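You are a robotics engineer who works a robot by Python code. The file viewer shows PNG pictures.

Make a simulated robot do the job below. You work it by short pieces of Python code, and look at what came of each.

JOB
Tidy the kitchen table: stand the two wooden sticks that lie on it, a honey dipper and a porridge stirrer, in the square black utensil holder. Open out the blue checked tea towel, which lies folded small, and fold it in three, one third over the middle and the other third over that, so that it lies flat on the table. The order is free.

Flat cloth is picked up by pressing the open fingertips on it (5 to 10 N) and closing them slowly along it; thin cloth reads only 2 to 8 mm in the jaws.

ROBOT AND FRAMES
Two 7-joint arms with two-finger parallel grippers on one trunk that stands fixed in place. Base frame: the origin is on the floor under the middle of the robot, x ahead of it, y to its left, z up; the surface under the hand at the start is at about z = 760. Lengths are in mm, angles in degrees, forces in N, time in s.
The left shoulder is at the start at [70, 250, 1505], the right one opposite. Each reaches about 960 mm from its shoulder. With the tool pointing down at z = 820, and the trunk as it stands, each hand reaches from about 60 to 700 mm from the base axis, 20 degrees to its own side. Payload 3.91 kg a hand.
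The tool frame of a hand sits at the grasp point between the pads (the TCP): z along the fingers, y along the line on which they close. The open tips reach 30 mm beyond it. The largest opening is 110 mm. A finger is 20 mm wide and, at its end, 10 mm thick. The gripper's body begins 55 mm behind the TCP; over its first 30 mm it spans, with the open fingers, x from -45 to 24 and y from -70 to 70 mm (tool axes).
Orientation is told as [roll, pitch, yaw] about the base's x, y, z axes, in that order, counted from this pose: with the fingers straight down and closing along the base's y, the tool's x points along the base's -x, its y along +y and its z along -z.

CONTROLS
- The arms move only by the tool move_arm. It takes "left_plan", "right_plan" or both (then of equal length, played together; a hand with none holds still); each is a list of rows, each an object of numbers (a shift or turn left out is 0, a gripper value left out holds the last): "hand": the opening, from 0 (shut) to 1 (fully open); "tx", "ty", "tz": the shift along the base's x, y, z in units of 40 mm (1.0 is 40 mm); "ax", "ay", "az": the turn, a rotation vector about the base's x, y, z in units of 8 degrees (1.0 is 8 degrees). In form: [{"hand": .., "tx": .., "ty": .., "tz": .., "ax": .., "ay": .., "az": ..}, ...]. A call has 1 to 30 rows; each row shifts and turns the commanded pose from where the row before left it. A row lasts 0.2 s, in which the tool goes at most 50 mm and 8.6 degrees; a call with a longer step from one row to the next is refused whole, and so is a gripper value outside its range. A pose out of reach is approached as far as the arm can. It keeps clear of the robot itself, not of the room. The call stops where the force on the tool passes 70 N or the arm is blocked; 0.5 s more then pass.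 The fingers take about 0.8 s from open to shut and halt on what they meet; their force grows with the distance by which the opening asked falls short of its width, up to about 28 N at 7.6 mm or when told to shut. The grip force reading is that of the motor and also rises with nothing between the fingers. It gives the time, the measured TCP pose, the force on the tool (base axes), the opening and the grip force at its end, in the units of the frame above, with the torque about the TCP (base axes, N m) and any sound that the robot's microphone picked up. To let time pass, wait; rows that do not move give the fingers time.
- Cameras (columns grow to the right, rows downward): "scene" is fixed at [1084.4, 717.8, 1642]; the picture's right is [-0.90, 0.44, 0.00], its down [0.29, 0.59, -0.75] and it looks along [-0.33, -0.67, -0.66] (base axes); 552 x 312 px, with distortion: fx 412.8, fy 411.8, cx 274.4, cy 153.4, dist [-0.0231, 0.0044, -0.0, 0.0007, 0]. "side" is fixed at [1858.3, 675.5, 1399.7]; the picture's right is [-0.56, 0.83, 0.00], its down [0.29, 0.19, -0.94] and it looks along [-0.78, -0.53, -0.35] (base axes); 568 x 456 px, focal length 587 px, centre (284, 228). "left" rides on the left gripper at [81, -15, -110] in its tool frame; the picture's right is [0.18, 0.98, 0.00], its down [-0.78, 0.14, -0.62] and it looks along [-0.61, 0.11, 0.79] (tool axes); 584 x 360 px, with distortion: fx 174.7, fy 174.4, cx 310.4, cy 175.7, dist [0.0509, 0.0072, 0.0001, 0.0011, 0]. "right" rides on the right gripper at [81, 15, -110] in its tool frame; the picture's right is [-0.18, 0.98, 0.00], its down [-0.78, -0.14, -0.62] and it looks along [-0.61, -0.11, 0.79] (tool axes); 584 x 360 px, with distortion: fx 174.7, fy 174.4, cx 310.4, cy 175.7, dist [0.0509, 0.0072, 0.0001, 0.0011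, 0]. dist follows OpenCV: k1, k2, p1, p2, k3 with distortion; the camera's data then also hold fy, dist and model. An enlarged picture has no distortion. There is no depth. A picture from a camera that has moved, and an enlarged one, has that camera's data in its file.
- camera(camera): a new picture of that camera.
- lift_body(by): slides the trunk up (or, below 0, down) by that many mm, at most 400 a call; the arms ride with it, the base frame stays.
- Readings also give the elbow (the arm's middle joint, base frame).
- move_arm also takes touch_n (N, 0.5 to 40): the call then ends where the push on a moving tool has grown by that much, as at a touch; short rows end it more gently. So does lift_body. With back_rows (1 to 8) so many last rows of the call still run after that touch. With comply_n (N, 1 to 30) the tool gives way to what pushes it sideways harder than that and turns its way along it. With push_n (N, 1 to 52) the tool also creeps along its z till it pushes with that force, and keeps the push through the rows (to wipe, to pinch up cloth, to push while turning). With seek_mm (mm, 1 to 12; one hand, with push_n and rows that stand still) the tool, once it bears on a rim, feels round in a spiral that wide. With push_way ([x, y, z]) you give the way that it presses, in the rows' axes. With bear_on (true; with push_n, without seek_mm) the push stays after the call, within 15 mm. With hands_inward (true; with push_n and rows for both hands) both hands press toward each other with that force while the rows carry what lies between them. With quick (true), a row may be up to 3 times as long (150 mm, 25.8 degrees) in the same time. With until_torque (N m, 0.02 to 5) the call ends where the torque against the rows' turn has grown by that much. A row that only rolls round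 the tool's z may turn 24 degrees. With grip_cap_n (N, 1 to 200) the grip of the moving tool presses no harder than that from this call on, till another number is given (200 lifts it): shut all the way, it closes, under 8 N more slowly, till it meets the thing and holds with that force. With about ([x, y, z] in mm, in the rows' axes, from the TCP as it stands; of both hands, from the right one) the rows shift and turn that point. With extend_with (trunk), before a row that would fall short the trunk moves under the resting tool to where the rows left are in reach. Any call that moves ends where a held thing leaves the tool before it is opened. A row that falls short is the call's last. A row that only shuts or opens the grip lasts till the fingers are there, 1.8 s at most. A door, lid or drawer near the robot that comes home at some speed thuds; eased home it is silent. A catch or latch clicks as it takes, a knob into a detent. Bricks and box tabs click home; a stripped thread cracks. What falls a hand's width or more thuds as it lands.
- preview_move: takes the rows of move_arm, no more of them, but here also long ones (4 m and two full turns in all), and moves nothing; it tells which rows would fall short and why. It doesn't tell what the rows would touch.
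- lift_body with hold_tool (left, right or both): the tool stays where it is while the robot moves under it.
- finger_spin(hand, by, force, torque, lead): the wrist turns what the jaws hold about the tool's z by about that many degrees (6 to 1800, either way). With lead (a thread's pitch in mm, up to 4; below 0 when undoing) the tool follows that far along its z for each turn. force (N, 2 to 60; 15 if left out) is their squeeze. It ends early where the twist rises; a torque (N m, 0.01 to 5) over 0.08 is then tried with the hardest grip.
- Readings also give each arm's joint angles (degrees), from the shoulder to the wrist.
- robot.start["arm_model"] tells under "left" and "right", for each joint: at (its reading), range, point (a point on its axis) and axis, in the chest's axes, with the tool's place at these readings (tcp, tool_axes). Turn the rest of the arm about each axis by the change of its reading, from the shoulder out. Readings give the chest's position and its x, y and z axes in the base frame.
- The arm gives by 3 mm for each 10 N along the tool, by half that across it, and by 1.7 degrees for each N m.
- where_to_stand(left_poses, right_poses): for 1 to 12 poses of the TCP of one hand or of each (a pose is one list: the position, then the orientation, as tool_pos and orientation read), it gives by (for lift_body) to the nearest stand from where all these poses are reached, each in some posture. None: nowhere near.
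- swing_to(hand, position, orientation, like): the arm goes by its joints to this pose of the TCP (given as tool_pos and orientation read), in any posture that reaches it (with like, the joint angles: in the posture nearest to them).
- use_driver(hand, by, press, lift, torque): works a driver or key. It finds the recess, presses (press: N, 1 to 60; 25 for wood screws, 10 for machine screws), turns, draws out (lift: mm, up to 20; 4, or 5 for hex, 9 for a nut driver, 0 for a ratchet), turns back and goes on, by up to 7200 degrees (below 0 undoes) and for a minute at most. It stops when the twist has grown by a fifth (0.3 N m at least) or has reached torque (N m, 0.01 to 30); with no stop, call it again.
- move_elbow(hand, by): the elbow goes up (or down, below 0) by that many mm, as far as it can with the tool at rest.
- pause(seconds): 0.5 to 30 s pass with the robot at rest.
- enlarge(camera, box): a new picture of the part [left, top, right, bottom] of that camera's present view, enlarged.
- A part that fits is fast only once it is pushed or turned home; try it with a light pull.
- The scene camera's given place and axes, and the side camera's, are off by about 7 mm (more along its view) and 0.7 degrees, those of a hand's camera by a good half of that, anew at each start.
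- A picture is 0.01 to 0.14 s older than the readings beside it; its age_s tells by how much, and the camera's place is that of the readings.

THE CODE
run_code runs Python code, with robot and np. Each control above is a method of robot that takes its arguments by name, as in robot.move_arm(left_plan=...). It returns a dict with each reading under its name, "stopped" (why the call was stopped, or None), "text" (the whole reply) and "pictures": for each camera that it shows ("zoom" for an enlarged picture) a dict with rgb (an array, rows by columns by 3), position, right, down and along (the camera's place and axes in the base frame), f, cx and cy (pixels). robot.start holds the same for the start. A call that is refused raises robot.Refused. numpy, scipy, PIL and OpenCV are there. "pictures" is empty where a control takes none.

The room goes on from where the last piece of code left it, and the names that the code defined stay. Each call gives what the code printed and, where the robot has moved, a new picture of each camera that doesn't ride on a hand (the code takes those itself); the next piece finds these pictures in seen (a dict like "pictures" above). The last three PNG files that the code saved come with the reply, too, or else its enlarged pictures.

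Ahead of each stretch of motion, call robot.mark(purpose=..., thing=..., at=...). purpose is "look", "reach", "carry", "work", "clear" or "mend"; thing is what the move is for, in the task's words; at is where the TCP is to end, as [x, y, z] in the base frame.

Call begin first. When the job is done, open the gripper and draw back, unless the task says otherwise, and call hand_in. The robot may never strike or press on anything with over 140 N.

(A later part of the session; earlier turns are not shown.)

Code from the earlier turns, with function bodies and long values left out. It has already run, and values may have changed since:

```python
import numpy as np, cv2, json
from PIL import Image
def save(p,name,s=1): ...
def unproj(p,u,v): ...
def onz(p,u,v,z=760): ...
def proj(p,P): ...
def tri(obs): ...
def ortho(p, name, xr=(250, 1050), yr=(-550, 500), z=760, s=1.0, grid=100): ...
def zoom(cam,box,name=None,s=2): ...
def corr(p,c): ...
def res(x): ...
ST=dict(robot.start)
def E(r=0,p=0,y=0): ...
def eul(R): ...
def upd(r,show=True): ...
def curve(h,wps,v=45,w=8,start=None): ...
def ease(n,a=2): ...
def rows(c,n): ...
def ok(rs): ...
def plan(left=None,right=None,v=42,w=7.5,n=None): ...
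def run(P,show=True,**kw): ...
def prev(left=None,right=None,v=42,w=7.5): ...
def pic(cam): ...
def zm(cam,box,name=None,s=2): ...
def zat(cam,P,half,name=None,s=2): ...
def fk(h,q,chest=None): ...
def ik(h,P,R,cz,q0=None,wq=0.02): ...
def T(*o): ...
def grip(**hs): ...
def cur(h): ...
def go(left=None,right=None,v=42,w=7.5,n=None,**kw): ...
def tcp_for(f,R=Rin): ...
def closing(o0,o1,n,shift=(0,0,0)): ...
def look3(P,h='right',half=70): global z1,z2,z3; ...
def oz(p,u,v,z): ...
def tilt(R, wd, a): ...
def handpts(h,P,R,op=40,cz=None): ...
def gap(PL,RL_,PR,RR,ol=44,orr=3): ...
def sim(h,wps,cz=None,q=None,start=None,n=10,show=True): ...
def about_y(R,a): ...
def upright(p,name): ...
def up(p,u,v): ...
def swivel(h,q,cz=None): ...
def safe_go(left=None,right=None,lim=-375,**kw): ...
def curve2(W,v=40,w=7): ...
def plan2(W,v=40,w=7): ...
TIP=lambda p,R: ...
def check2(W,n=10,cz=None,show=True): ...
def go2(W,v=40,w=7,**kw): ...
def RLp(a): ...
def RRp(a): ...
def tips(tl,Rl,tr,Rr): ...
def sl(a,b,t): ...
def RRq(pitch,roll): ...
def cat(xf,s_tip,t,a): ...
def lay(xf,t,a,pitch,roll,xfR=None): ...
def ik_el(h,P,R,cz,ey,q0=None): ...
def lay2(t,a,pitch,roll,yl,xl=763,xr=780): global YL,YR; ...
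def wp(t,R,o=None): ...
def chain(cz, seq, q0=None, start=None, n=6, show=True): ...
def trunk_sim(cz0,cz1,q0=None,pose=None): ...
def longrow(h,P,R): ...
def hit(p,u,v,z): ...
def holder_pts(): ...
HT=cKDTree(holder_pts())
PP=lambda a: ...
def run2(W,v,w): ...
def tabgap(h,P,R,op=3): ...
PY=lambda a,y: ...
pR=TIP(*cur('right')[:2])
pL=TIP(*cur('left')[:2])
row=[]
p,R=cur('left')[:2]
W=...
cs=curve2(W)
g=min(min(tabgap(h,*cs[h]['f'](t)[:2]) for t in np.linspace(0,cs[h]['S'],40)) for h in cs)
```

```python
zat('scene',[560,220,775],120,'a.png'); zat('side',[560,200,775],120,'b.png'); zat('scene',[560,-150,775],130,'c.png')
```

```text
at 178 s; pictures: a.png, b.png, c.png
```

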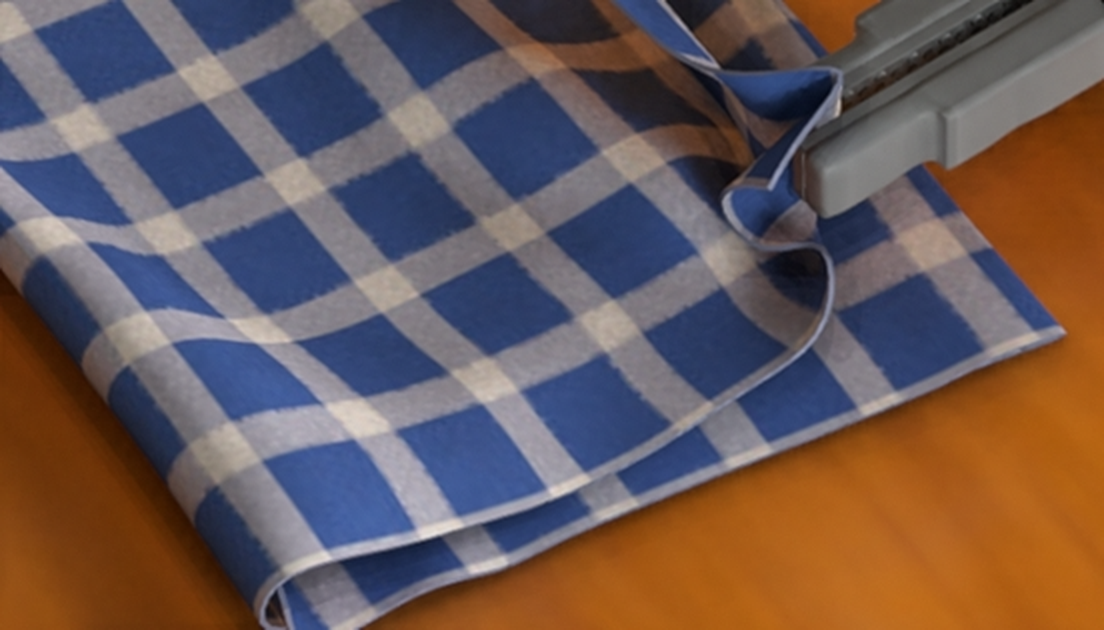

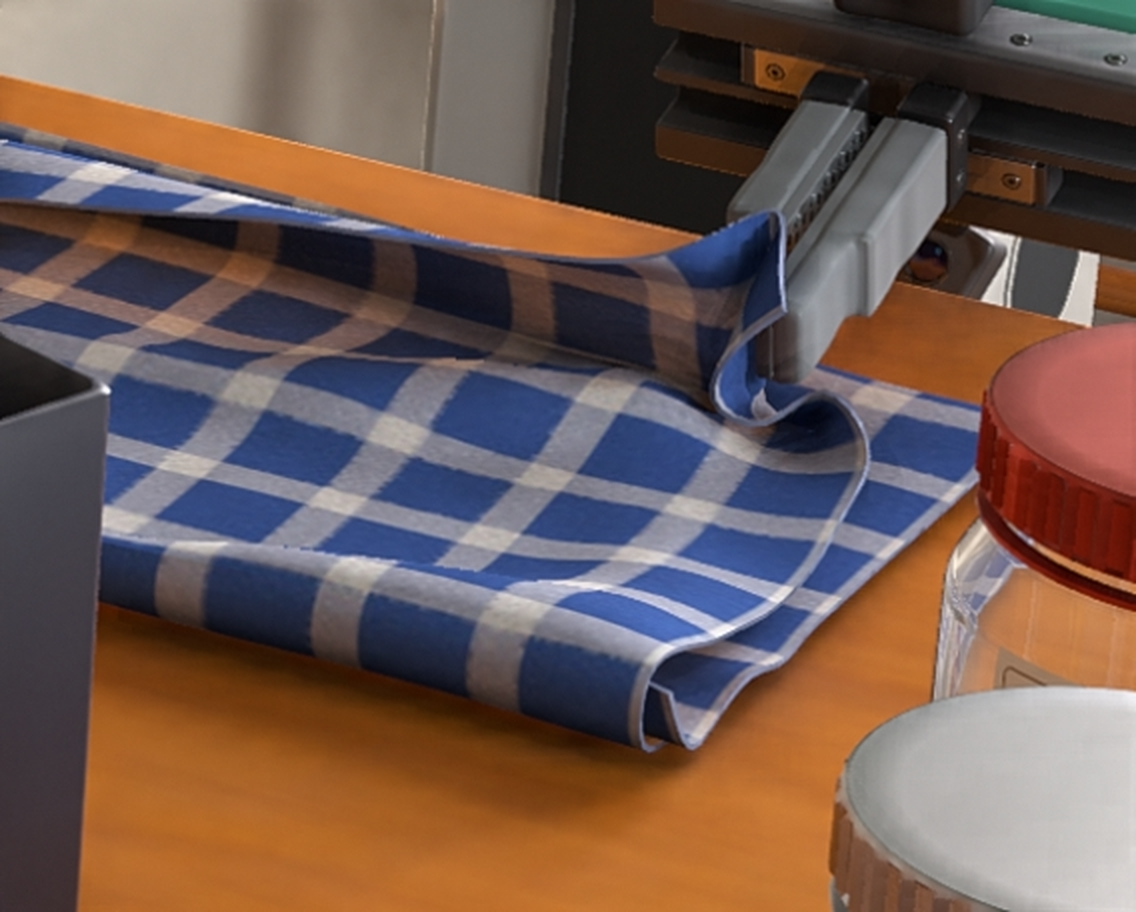

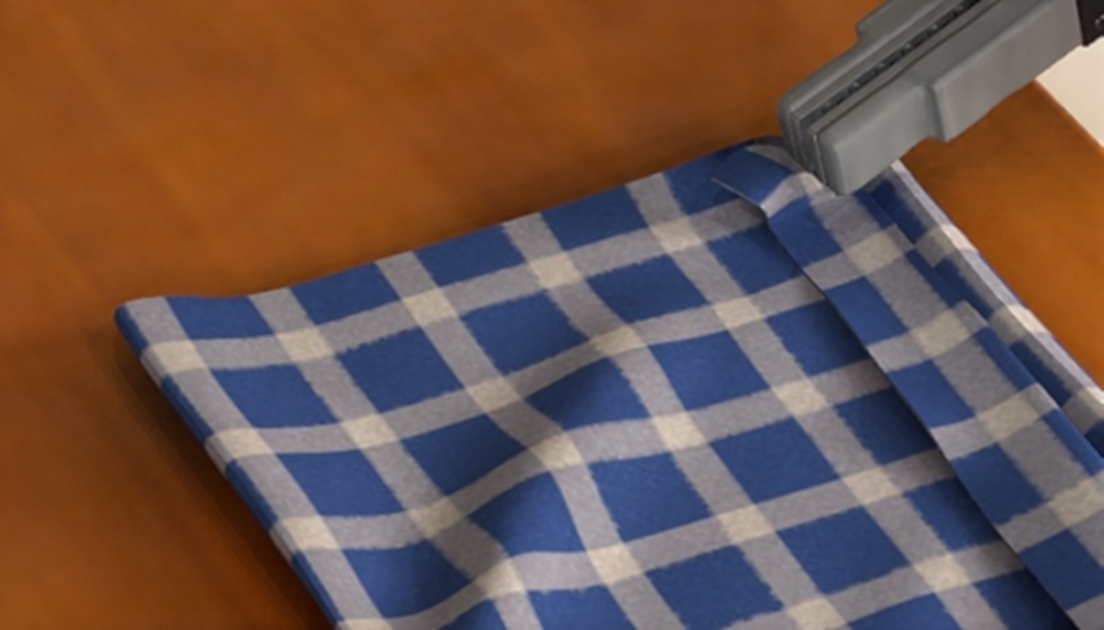

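```python
W=[tips([520,214,812],PP(68),[508,-164.5,816],PY(68,8)),
   tips([560,216,862],PP(63),[550,-162.5,868],PY(63,7)),
   tips([620,217,922],PP(60),[613,-161.5,930],PY(60,6)),
   tips([685,217,952],PP(58),[680,-161.5,962],PY(58,5)),
   tips([757,216,936],PP(55),[753,-162.5,946],PY(55,4)),
   tips([745,216,918],PP(55),[741,-162.5,928],PY(55,4))]
cs=curve2(W)
g=min(min(tabgap(h,*cs[h]['f'](t)[:2]) for t in np.linspace(0,cs[h]['S'],50)) for h in cs); print(g)
print(min(round(HT.query(handpts('left',*cs['left']['f'](t)[:2],2))[0].min()) for t in np.linspace(0,cs['left']['S'],30)))
if check2(W,n=6) and g>=12:
    robot.mark(purpose='mend',thing='blue checked tea towel',at=list(W[-1][0].round()))
    r=run2(W,v=20,w=3.5)
    zat('side',[660,30,840],300,'a.png'); zS=zm('scene',[215,100,440,270],'b.png'); ortho(zS,'o1.png',xr=(330,850),yr=(-300,330),z=763,s=1.7,grid=50)
```

```text
17
61
[530. 215. 824.] [ 518. -164.  828.] span 379 elbR [ -44. -266.  892.] qL [ -7  32 -35 115 -35 -47  66] qR [-19   3 -11 116  -8 -30   7]
[567. 216. 869.] [ 557. -162.  876.] span 379 elbR [  13. -257.  880.] qL [  2  34 -36 118 -20 -55  58] qR [-11   2 -12 119  -6 -46   6]
[608. 217. 913.] [ 600. -162.  921.] span 379 elbR [  79. -248.  876.] qL [ 11  34 -36 118  -9 -61  52] qR [ -2   0 -11 119  -5 -57   5]
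[659. 217. 946.] [ 653. -161.  955.] span 379 elbR [ 150. -236.  884.] qL [ 21  33 -36 113  -1 -65  47] qR [  9  -1 -10 114  -4 -64   5]
[725. 217. 948.] [ 721. -162.  958.] span 379 elbR [ 217. -232.  904.] qL [ 29  29 -37 102   5 -63  43] qR [ 19  -2  -9 102  -4 -65   5]
[745. 216. 918.] [ 741. -162.  928.] span 379 elbR [ 225. -231.  908.] qL [ 30  27 -38  95   5 -60  42] qR [ 20  -2  -9  96  -4 -62   6]
min elbow y -266.0 ik err 0 | every row is in reach
t 182.7 stopped: None
  left [722.4, 217.0, 937.3] [0.0, -54.9, -0.4] F [0.3, -2.4, 0.3] open 2.6 gf 14.1 elb [262.7, 417.0, 965.5]
  right [717.1, -165.4, 944.3] [0.1, -55.3, 4.2] F [0.0, 2.3, 0.0] open 1.6 gf 28.0 elb [222.0, -240.9, 907.7]
   ["left joints allow a turn about the tool's z of: [300.0, -110.0]", "right joints allow a turn about the tool's z of: [20.0, -300.0]", 'stops so far: 1']
at 183 s; pictures: scene, side, a.png, b.png, o1.png
```

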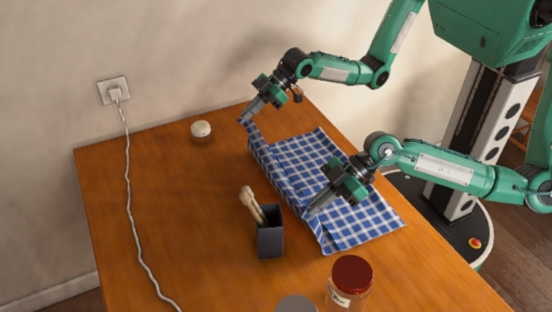

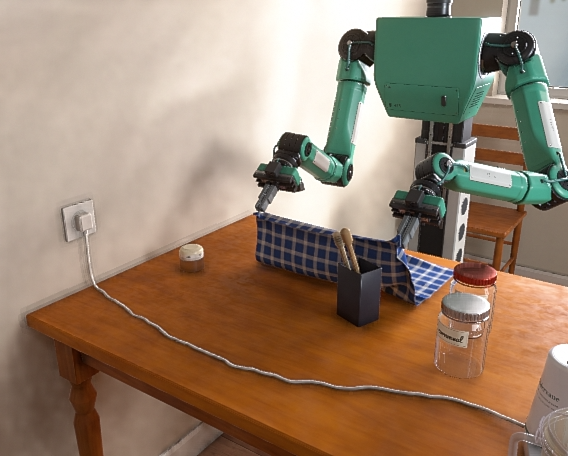

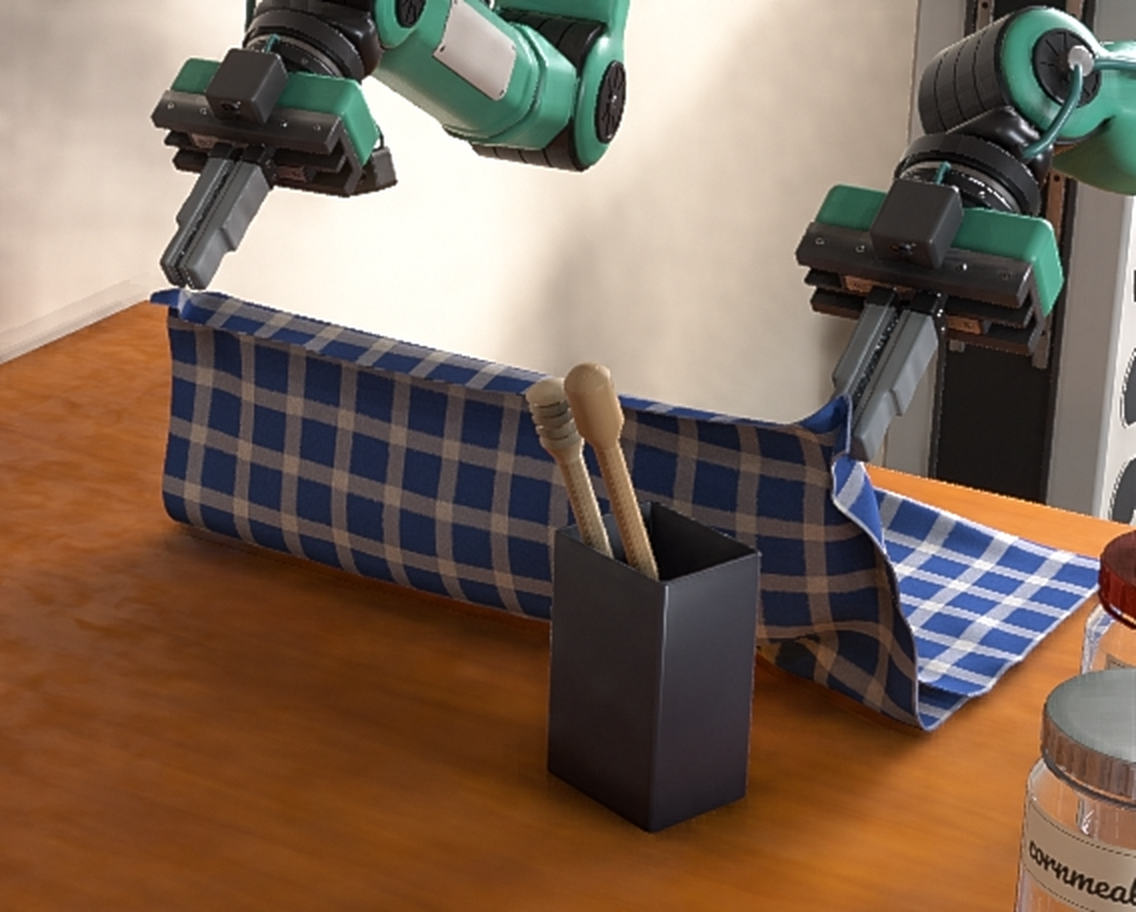

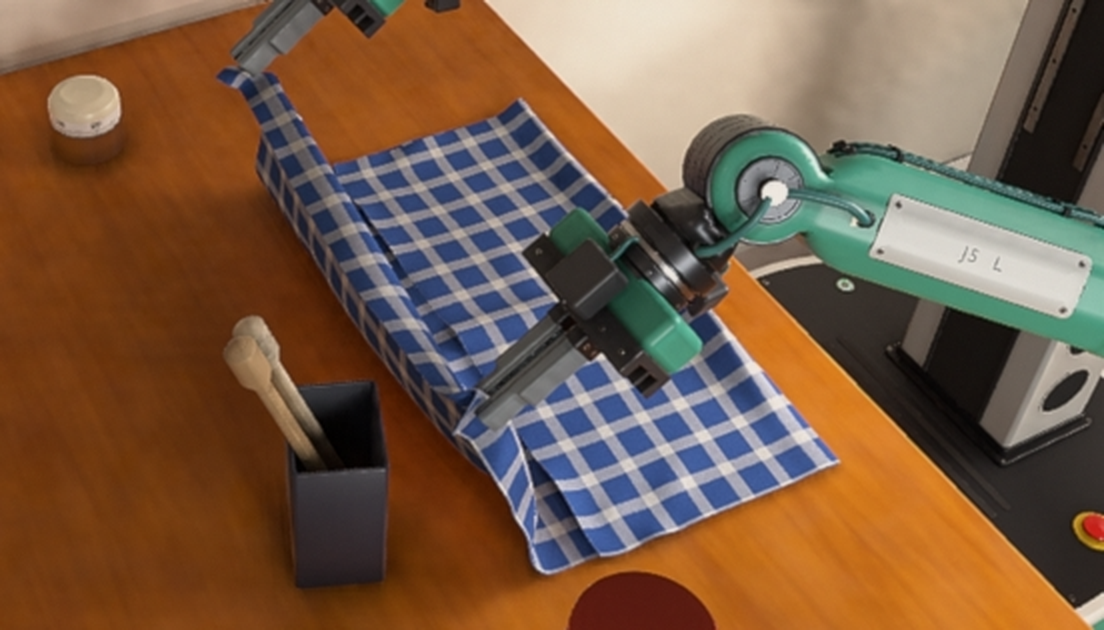

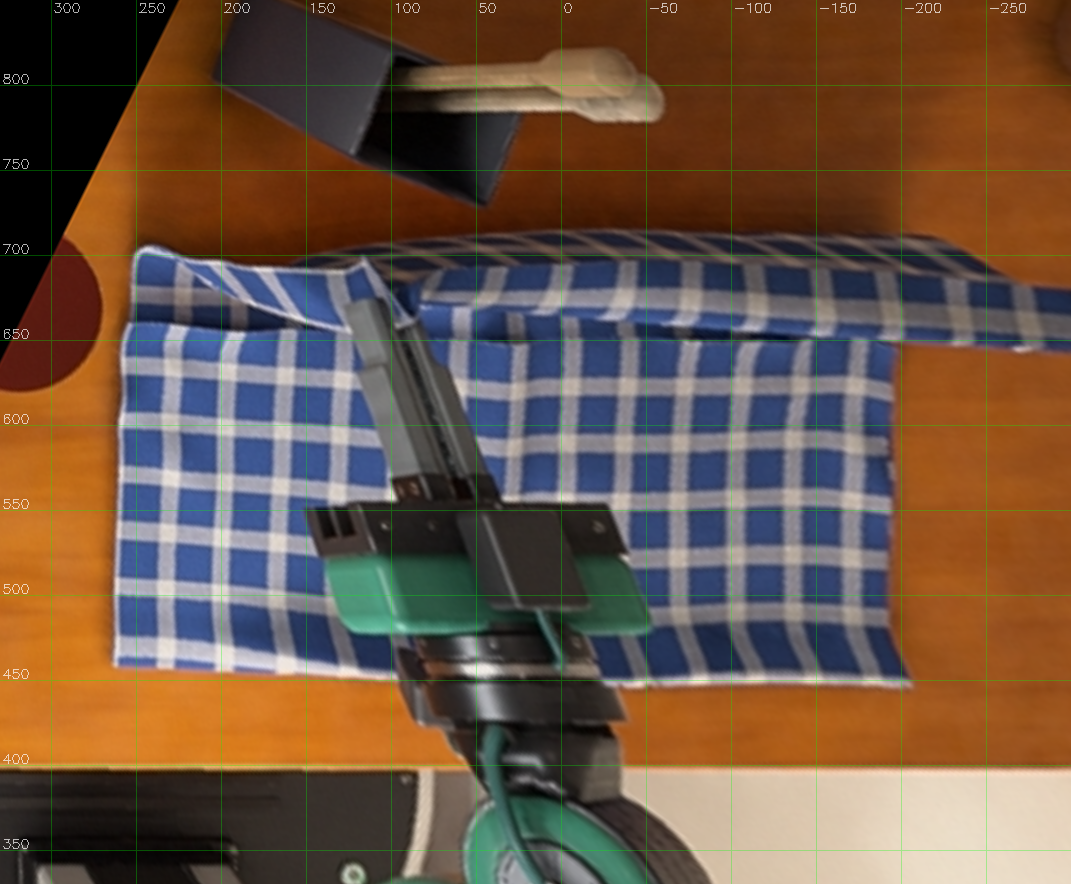

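```python
W=[tips([700,216,920],PP(57),[695,-160.5,930],PY(57,5)),
   tips([650,217,907],PP(58),[644,-159.5,915],PY(58,5)),
   tips([595,219,858],PP(59),[587,-157.5,862],PY(59,6))]
if check2(W,n=3):
    robot.mark(purpose='work',thing='blue checked tea towel',at=list(W[-1][0].round()))
    r=run2(W,v=16,w=3.5)
    zat('side',[620,30,800],300,'a.png'); zS=zm('scene',[215,100,440,270],'b.png'); ortho(zS,'o1.png',xr=(330,850),yr=(-300,330),z=763,s=1.7,grid=50)
```

```text
[688. 216. 919.] [ 683. -160.  929.] span 376 elbR [ 170. -241.  889.] qL [ 22  29 -34 106   0 -61  44] qR [ 12  -1 -11 107  -4 -62   6]
[635. 217. 899.] [ 629. -159.  906.] span 377 elbR [ 108. -244.  878.] qL [ 14  31 -34 113  -6 -60  47] qR [  3   0 -11 113  -6 -58   7]
[595. 219. 858.] [ 587. -158.  862.] span 377 elbR [  50. -252.  876.] qL [  6  32 -34 114 -13 -55  51] qR [ -6   1 -12 114  -7 -50   8]
min elbow y -252.0 ik err 0 | every row is in reach
t 186.5 stopped: None
  left [568.4, 219.6, 873.5] [0.2, -58.3, -0.1] F [0.8, -0.9, 0.1] open 2.6 gf 14.8 elb [119.6, 452.5, 934.0]
  right [562.6, -161.0, 874.9] [0.1, -59.4, 6.0] F [0.3, 0.9, 0.4] open 1.6 gf 28.4 elb [48.4, -252.3, 874.1]
   ["left joints allow a turn about the tool's z of: [310.0, -120.0]", "right joints allow a turn about the tool's z of: [30.0, -310.0]", 'stops so far: 1']
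at 187 s; pictures: scene, side, a.png, b.png, o1.png
```

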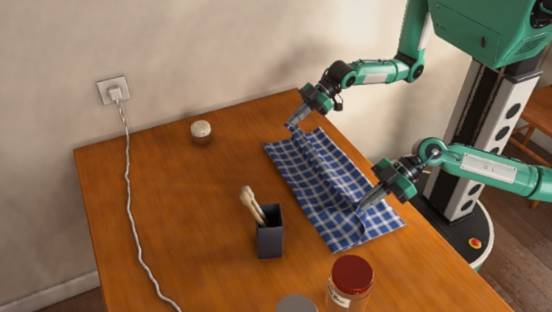

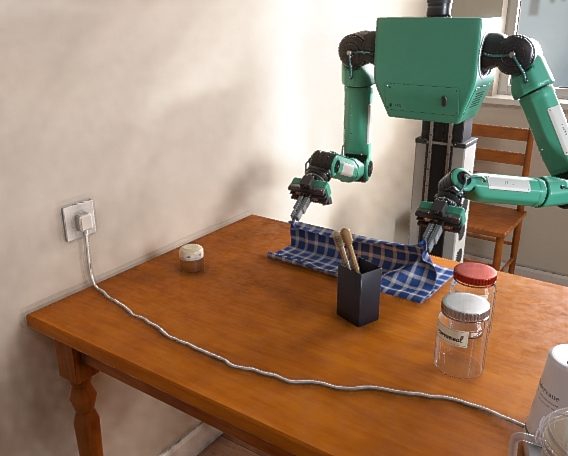

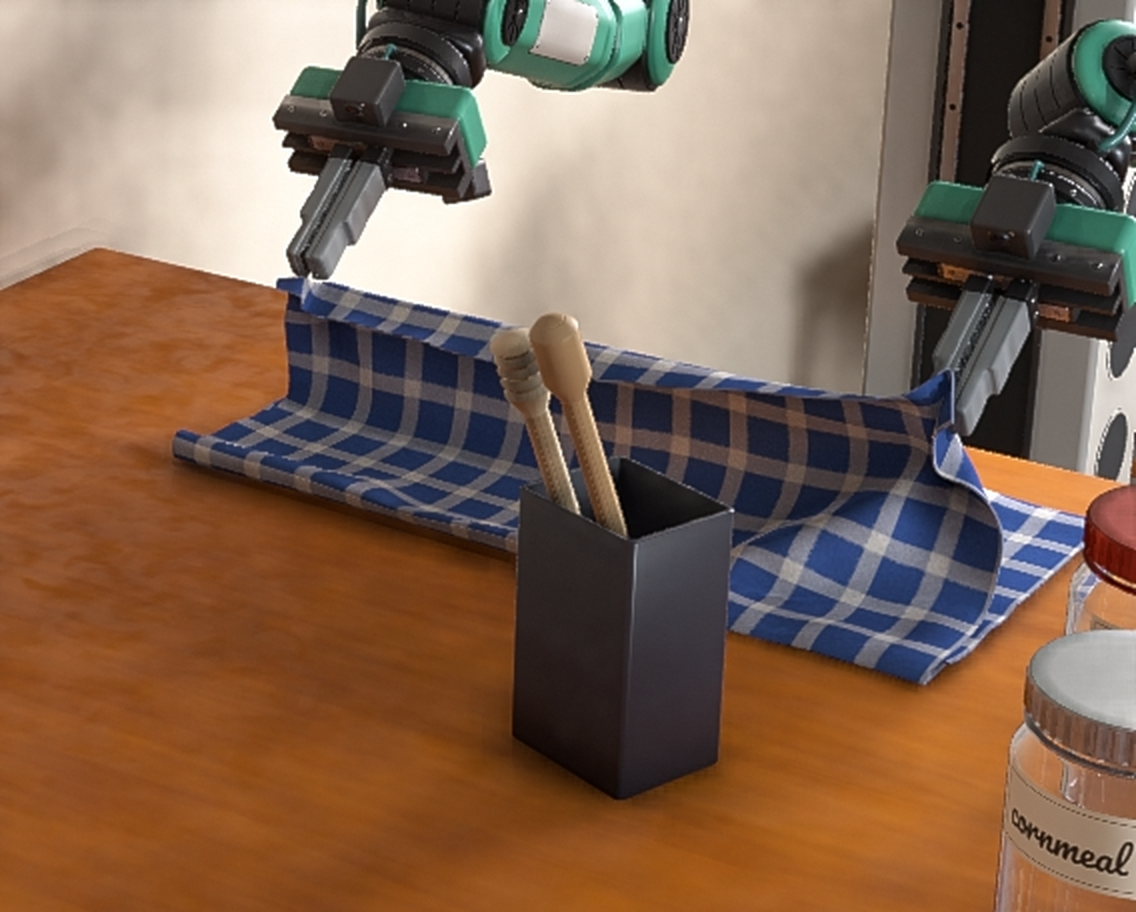

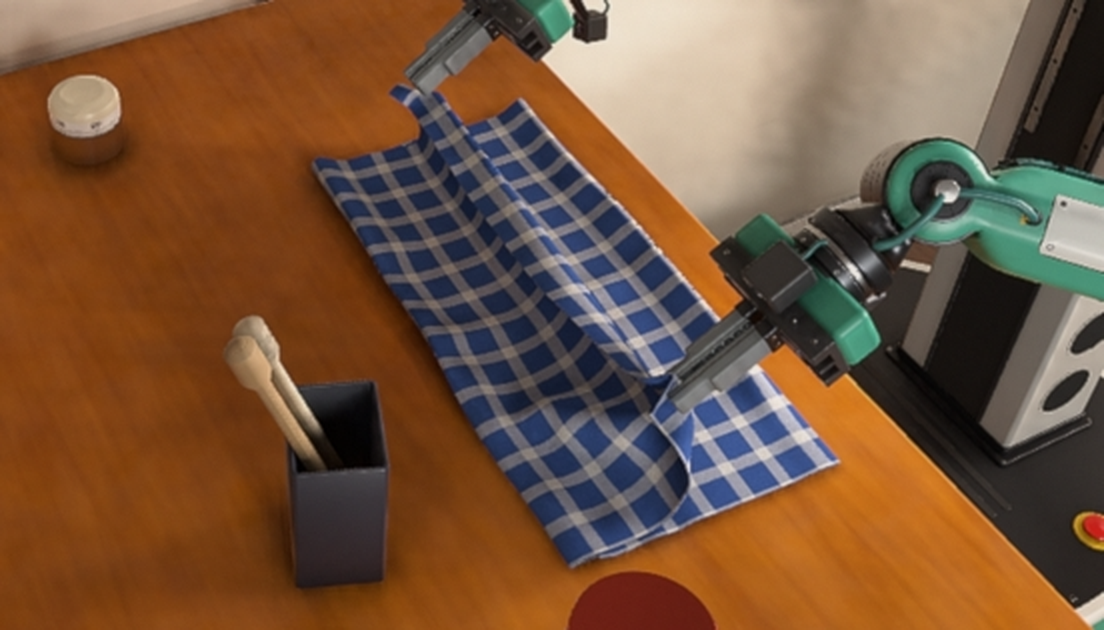

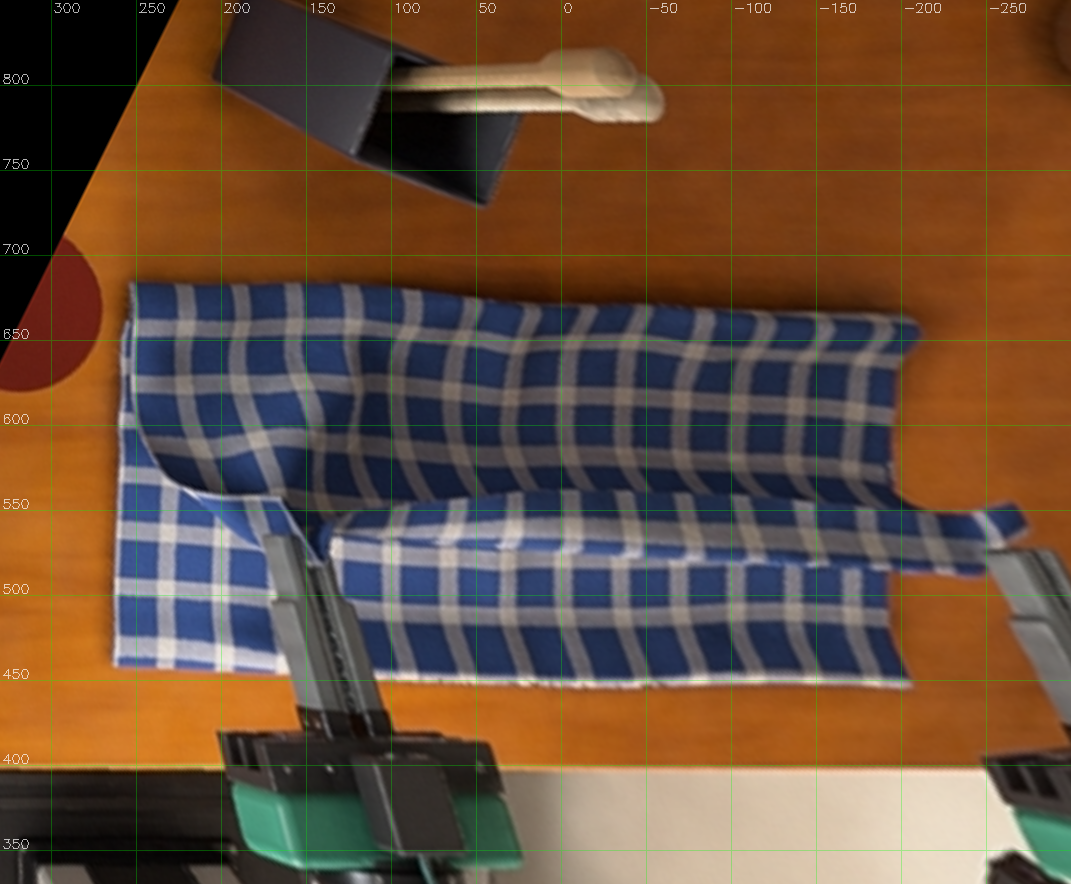

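```python
W=[tips([556,220,822],PP(60),[546,-156.5,825],PY(60,7)),
   tips([523,221,795],PP(66),[511,-155.5,799],PY(66,8)),
   tips([495,221.5,779],PP(77),[479,-155,785],PY(74,8))]
cs=curve2(W)
for h in cs: print([tabgap(h,*cs[h]['f'](t)[:2]) for t in np.linspace(0,cs[h]['S'],20)])
g=min(min(tabgap(h,*cs[h]['f'](t)[:2]) for t in np.linspace(0,cs[h]['S'],40)) for h in cs); print(g)
if check2(W,n=3) and g>=11:
    robot.mark(purpose='work',thing='blue checked tea towel',at=list(W[-1][0].round()))
    r=run2(W,v=12,w=3)
    zat('side',[560,30,790],300,'a.png'); zS=zm('scene',[215,100,440,270],'b.png'); ortho(zS,'o1.png',xr=(330,850),yr=(-300,330),z=763,s=1.7,grid=50)
```

```text
[71, 65, 59, 53, 47, 41, 35, 28, 21, 16, 16, 17, 18, 19, 20, 22, 23, 21, 17, 14]
[75, 69, 63, 56, 50, 44, 38, 32, 27, 24, 25, 27, 29, 31, 33, 36, 33, 29, 27, 24]
14
[557. 220. 822.] [ 547. -157.  825.] span 377 elbR [  -0. -260.  882.] qL [ -2  32 -34 114 -21 -51  56] qR [-13   2 -13 114  -8 -42   8]
[519. 221. 792.] [ 506. -155.  796.] span 377 elbR [ -57. -259.  896.] qL [-12  28 -30 111 -41 -39  67] qR [-21   2 -12 112 -10 -24   9]
[495. 221. 779.] [ 479. -155.  785.] span 377 elbR [ -90. -245.  909.] qL [-17  26 -30 106 -71 -33  92] qR [-26   0 -10 109 -12  -9   8]
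min elbow y -260.0 ik err 0 | every row is in reach
t 190.0 stopped: None
  left [464.3, 221.5, 787.9] [0.1, -76.9, 0.1] F [-0.1, -1.3, 4.8] open 2.6 gf 14.2 elb [-46.5, 382.5, 913.8]
  right [450.8, -160.6, 794.7] [0.2, -74.1, 8.0] F [0.0, 1.2, 0.8] open 1.6 gf 27.6 elb [-90.9, -250.6, 906.6]
   ["left joints allow a turn about the tool's z of: [280.0, -230.0]", "right joints allow a turn about the tool's z of: [100.0, -270.0]", 'stops so far: 1']
at 190 s; pictures: scene, side, a.png, b.png, o1.png
```

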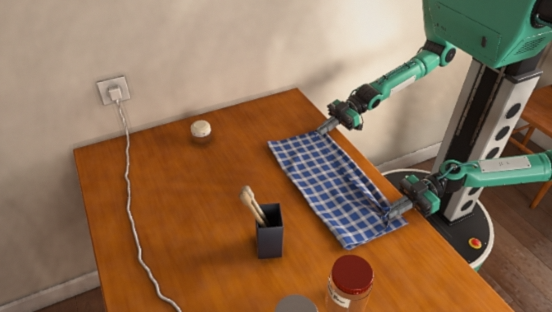

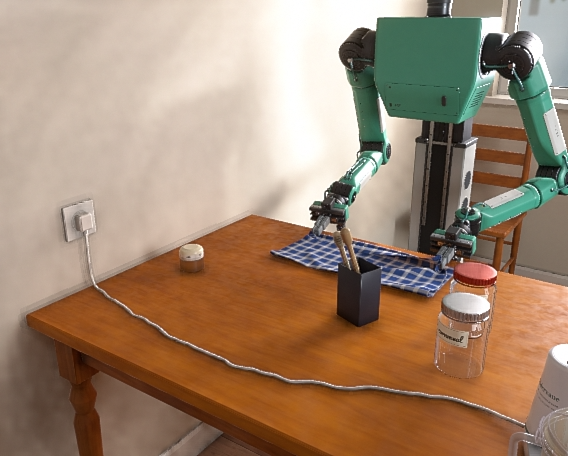

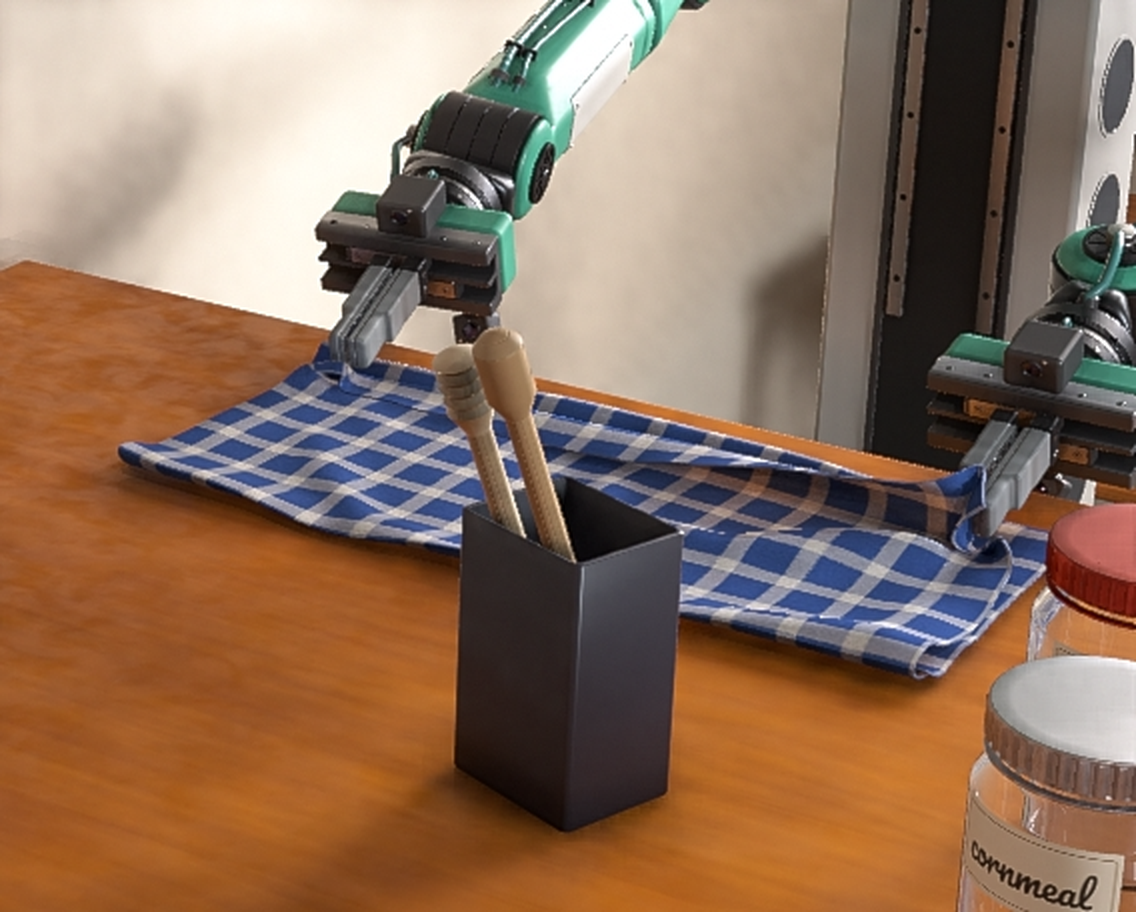

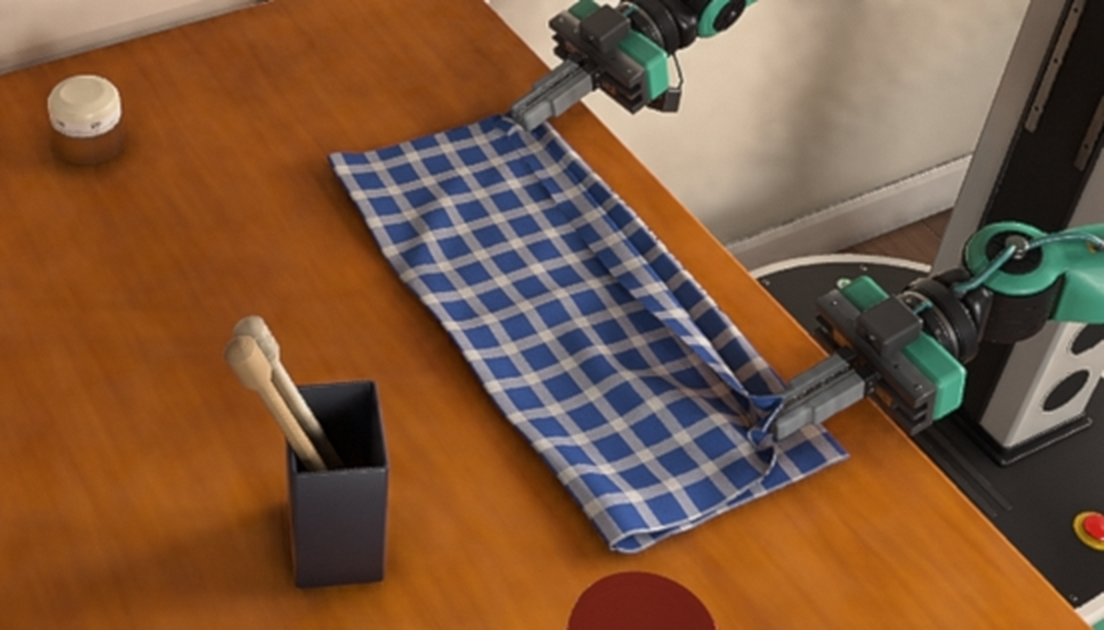

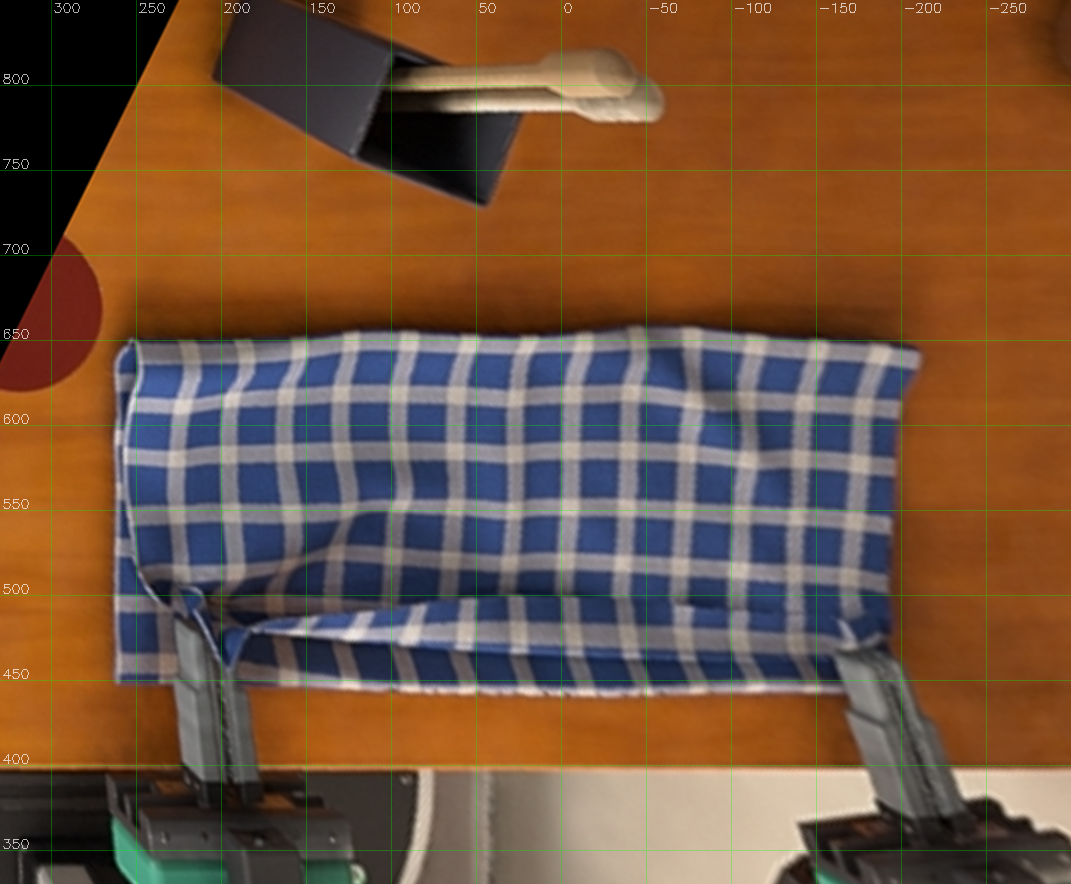

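```python
za=zat('scene',[500,170,775],110,'a.png'); zb=zat('side',[500,150,775],110,'b.png')
z1=zat('scene',[480,-140,775],70,None); z2=zat('side',[480,-150,775],60,None)
Image.fromarray(np.hstack([cv2.resize(np.asarray(z1['rgb']).astype(np.uint8),(900,510)),cv2.resize(np.asarray(z2['rgb']).astype(np.uint8),(640,510))])).save('c.png')
```

```text
at 190 s; pictures: a.png, b.png, c.png
```

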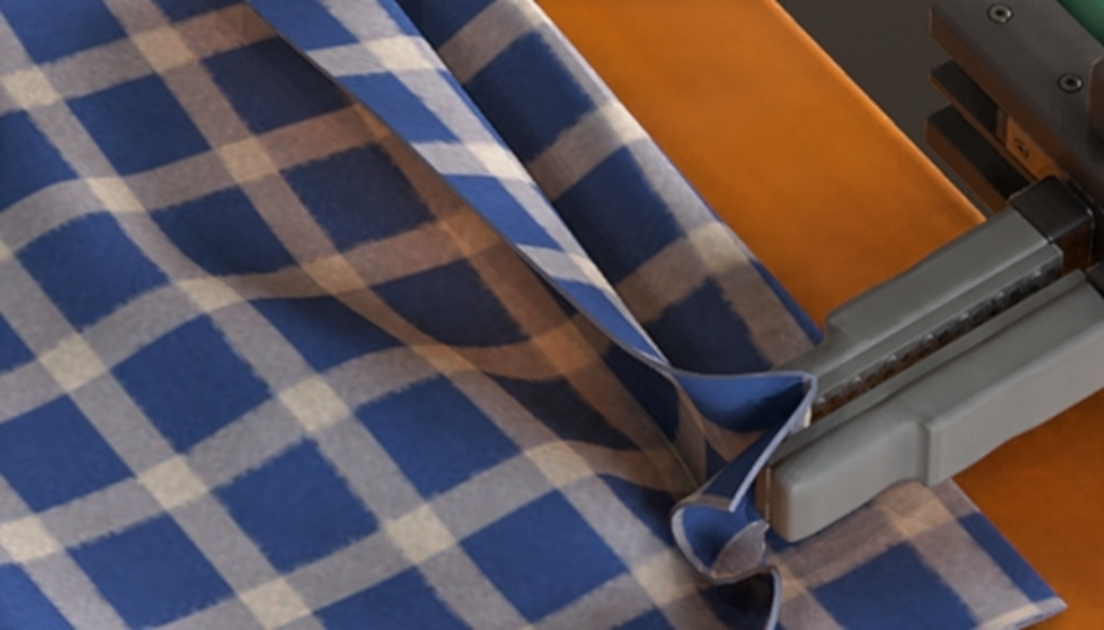

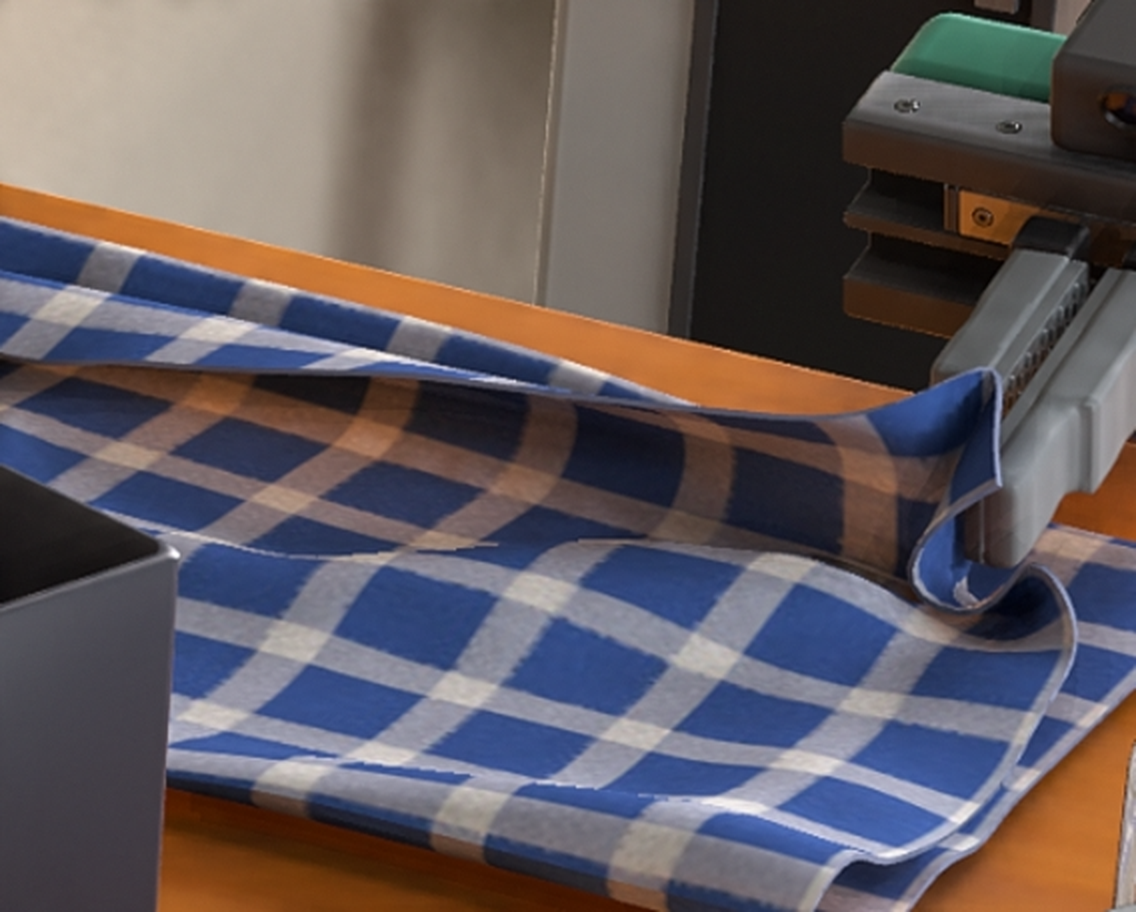

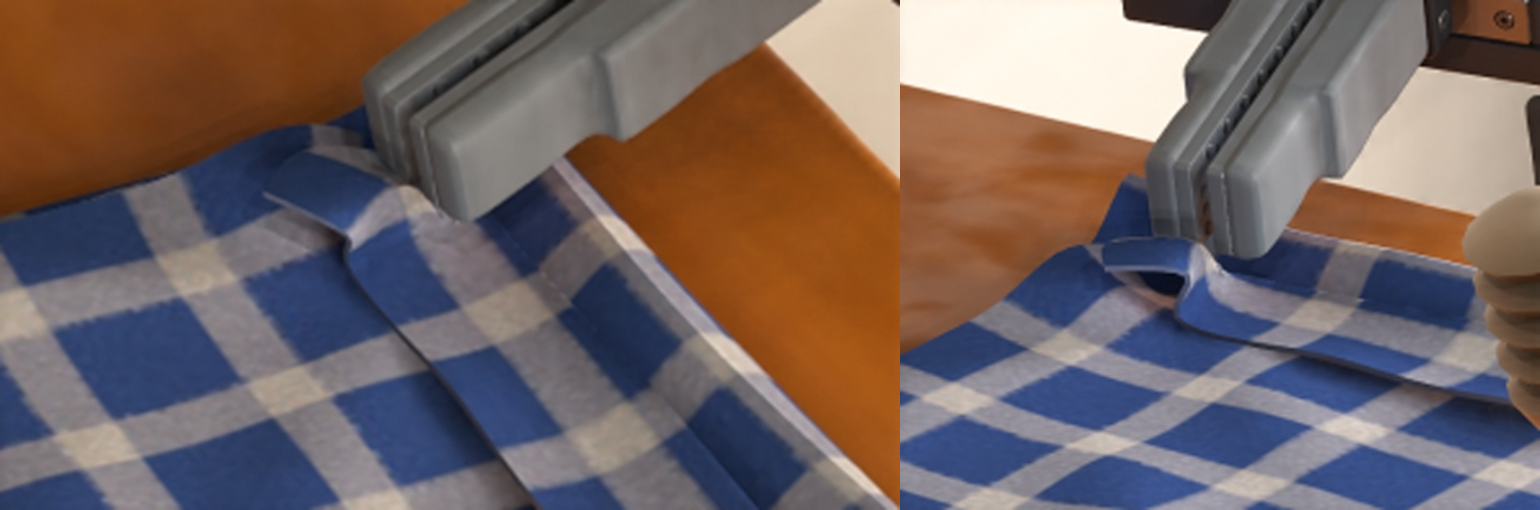

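```python
Lw=[wp([494,230,782],PP(77),18/110),wp([490,240,784],PP(77),38/110),wp([462,243,794],PP(74),42/110),wp([440,243,825],PP(62),42/110)]
c=curve('left',Lw); print([tabgap('left',*c['f'](t)[:2],40) for t in np.linspace(0,c['S'],12)])
o=sim('left',Lw,n=6); print(robot.preview_move(left_plan=rows(c,20))['text'])
robot.mark(purpose='clear',thing='blue checked tea towel',at=list(Lw[-1][0].round()))
r=go(left=Lw,v=8,w=3)
zat('side',[540,30,790],300,'a.png'); zS=zm('scene',[215,100,440,270],'b.png'); ortho(zS,'o1.png',xr=(330,850),yr=(-300,330),z=763,s=1.7,grid=50)
```

```text
[14, 17, 19, 23, 32, 41, 49, 58, 66, 73, 82, 90]
   l [459. 241. 792.] [-22.  23. -22. 108. -71. -26.  88.] 0.0 [-49. 399. 924.]
   l [435. 243. 801.] [-24.  26. -23. 112. -64. -29.  83.] 0.0 [-63. 419. 937.]
   l [424. 243. 812.] [-25.  29. -25. 117. -55. -34.  77.] 0.0 [-60. 440. 948.]
   l [416. 243. 825.] [-24.  33. -27. 121. -46. -40.  71.] 0.0 [-52. 462. 958.]
   l [414. 243. 839.] [-22.  37. -29. 125. -35. -47.  65.] 0.0 [-34. 483. 966.]
every row is in reach
t 193.3 stopped: None
  left [411.3, 241.5, 838.1] [0.0, -61.5, 0.3] F [0.8, 0.4, 0.1] open 42.2 gf 0.2 elb [-38.6, 478.0, 962.2]
  right [450.8, -160.4, 794.7] [0.0, -73.9, 8.1] F [-0.2, -0.5, 1.4] open 1.6 gf 28.3 elb [-90.9, -250.6, 906.6]
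   ["left joints allow a turn about the tool's z of: [300.0, -150.0]", 'stops so far: 1']
at 193 s; pictures: scene, side, a.png, b.png, o1.png
```

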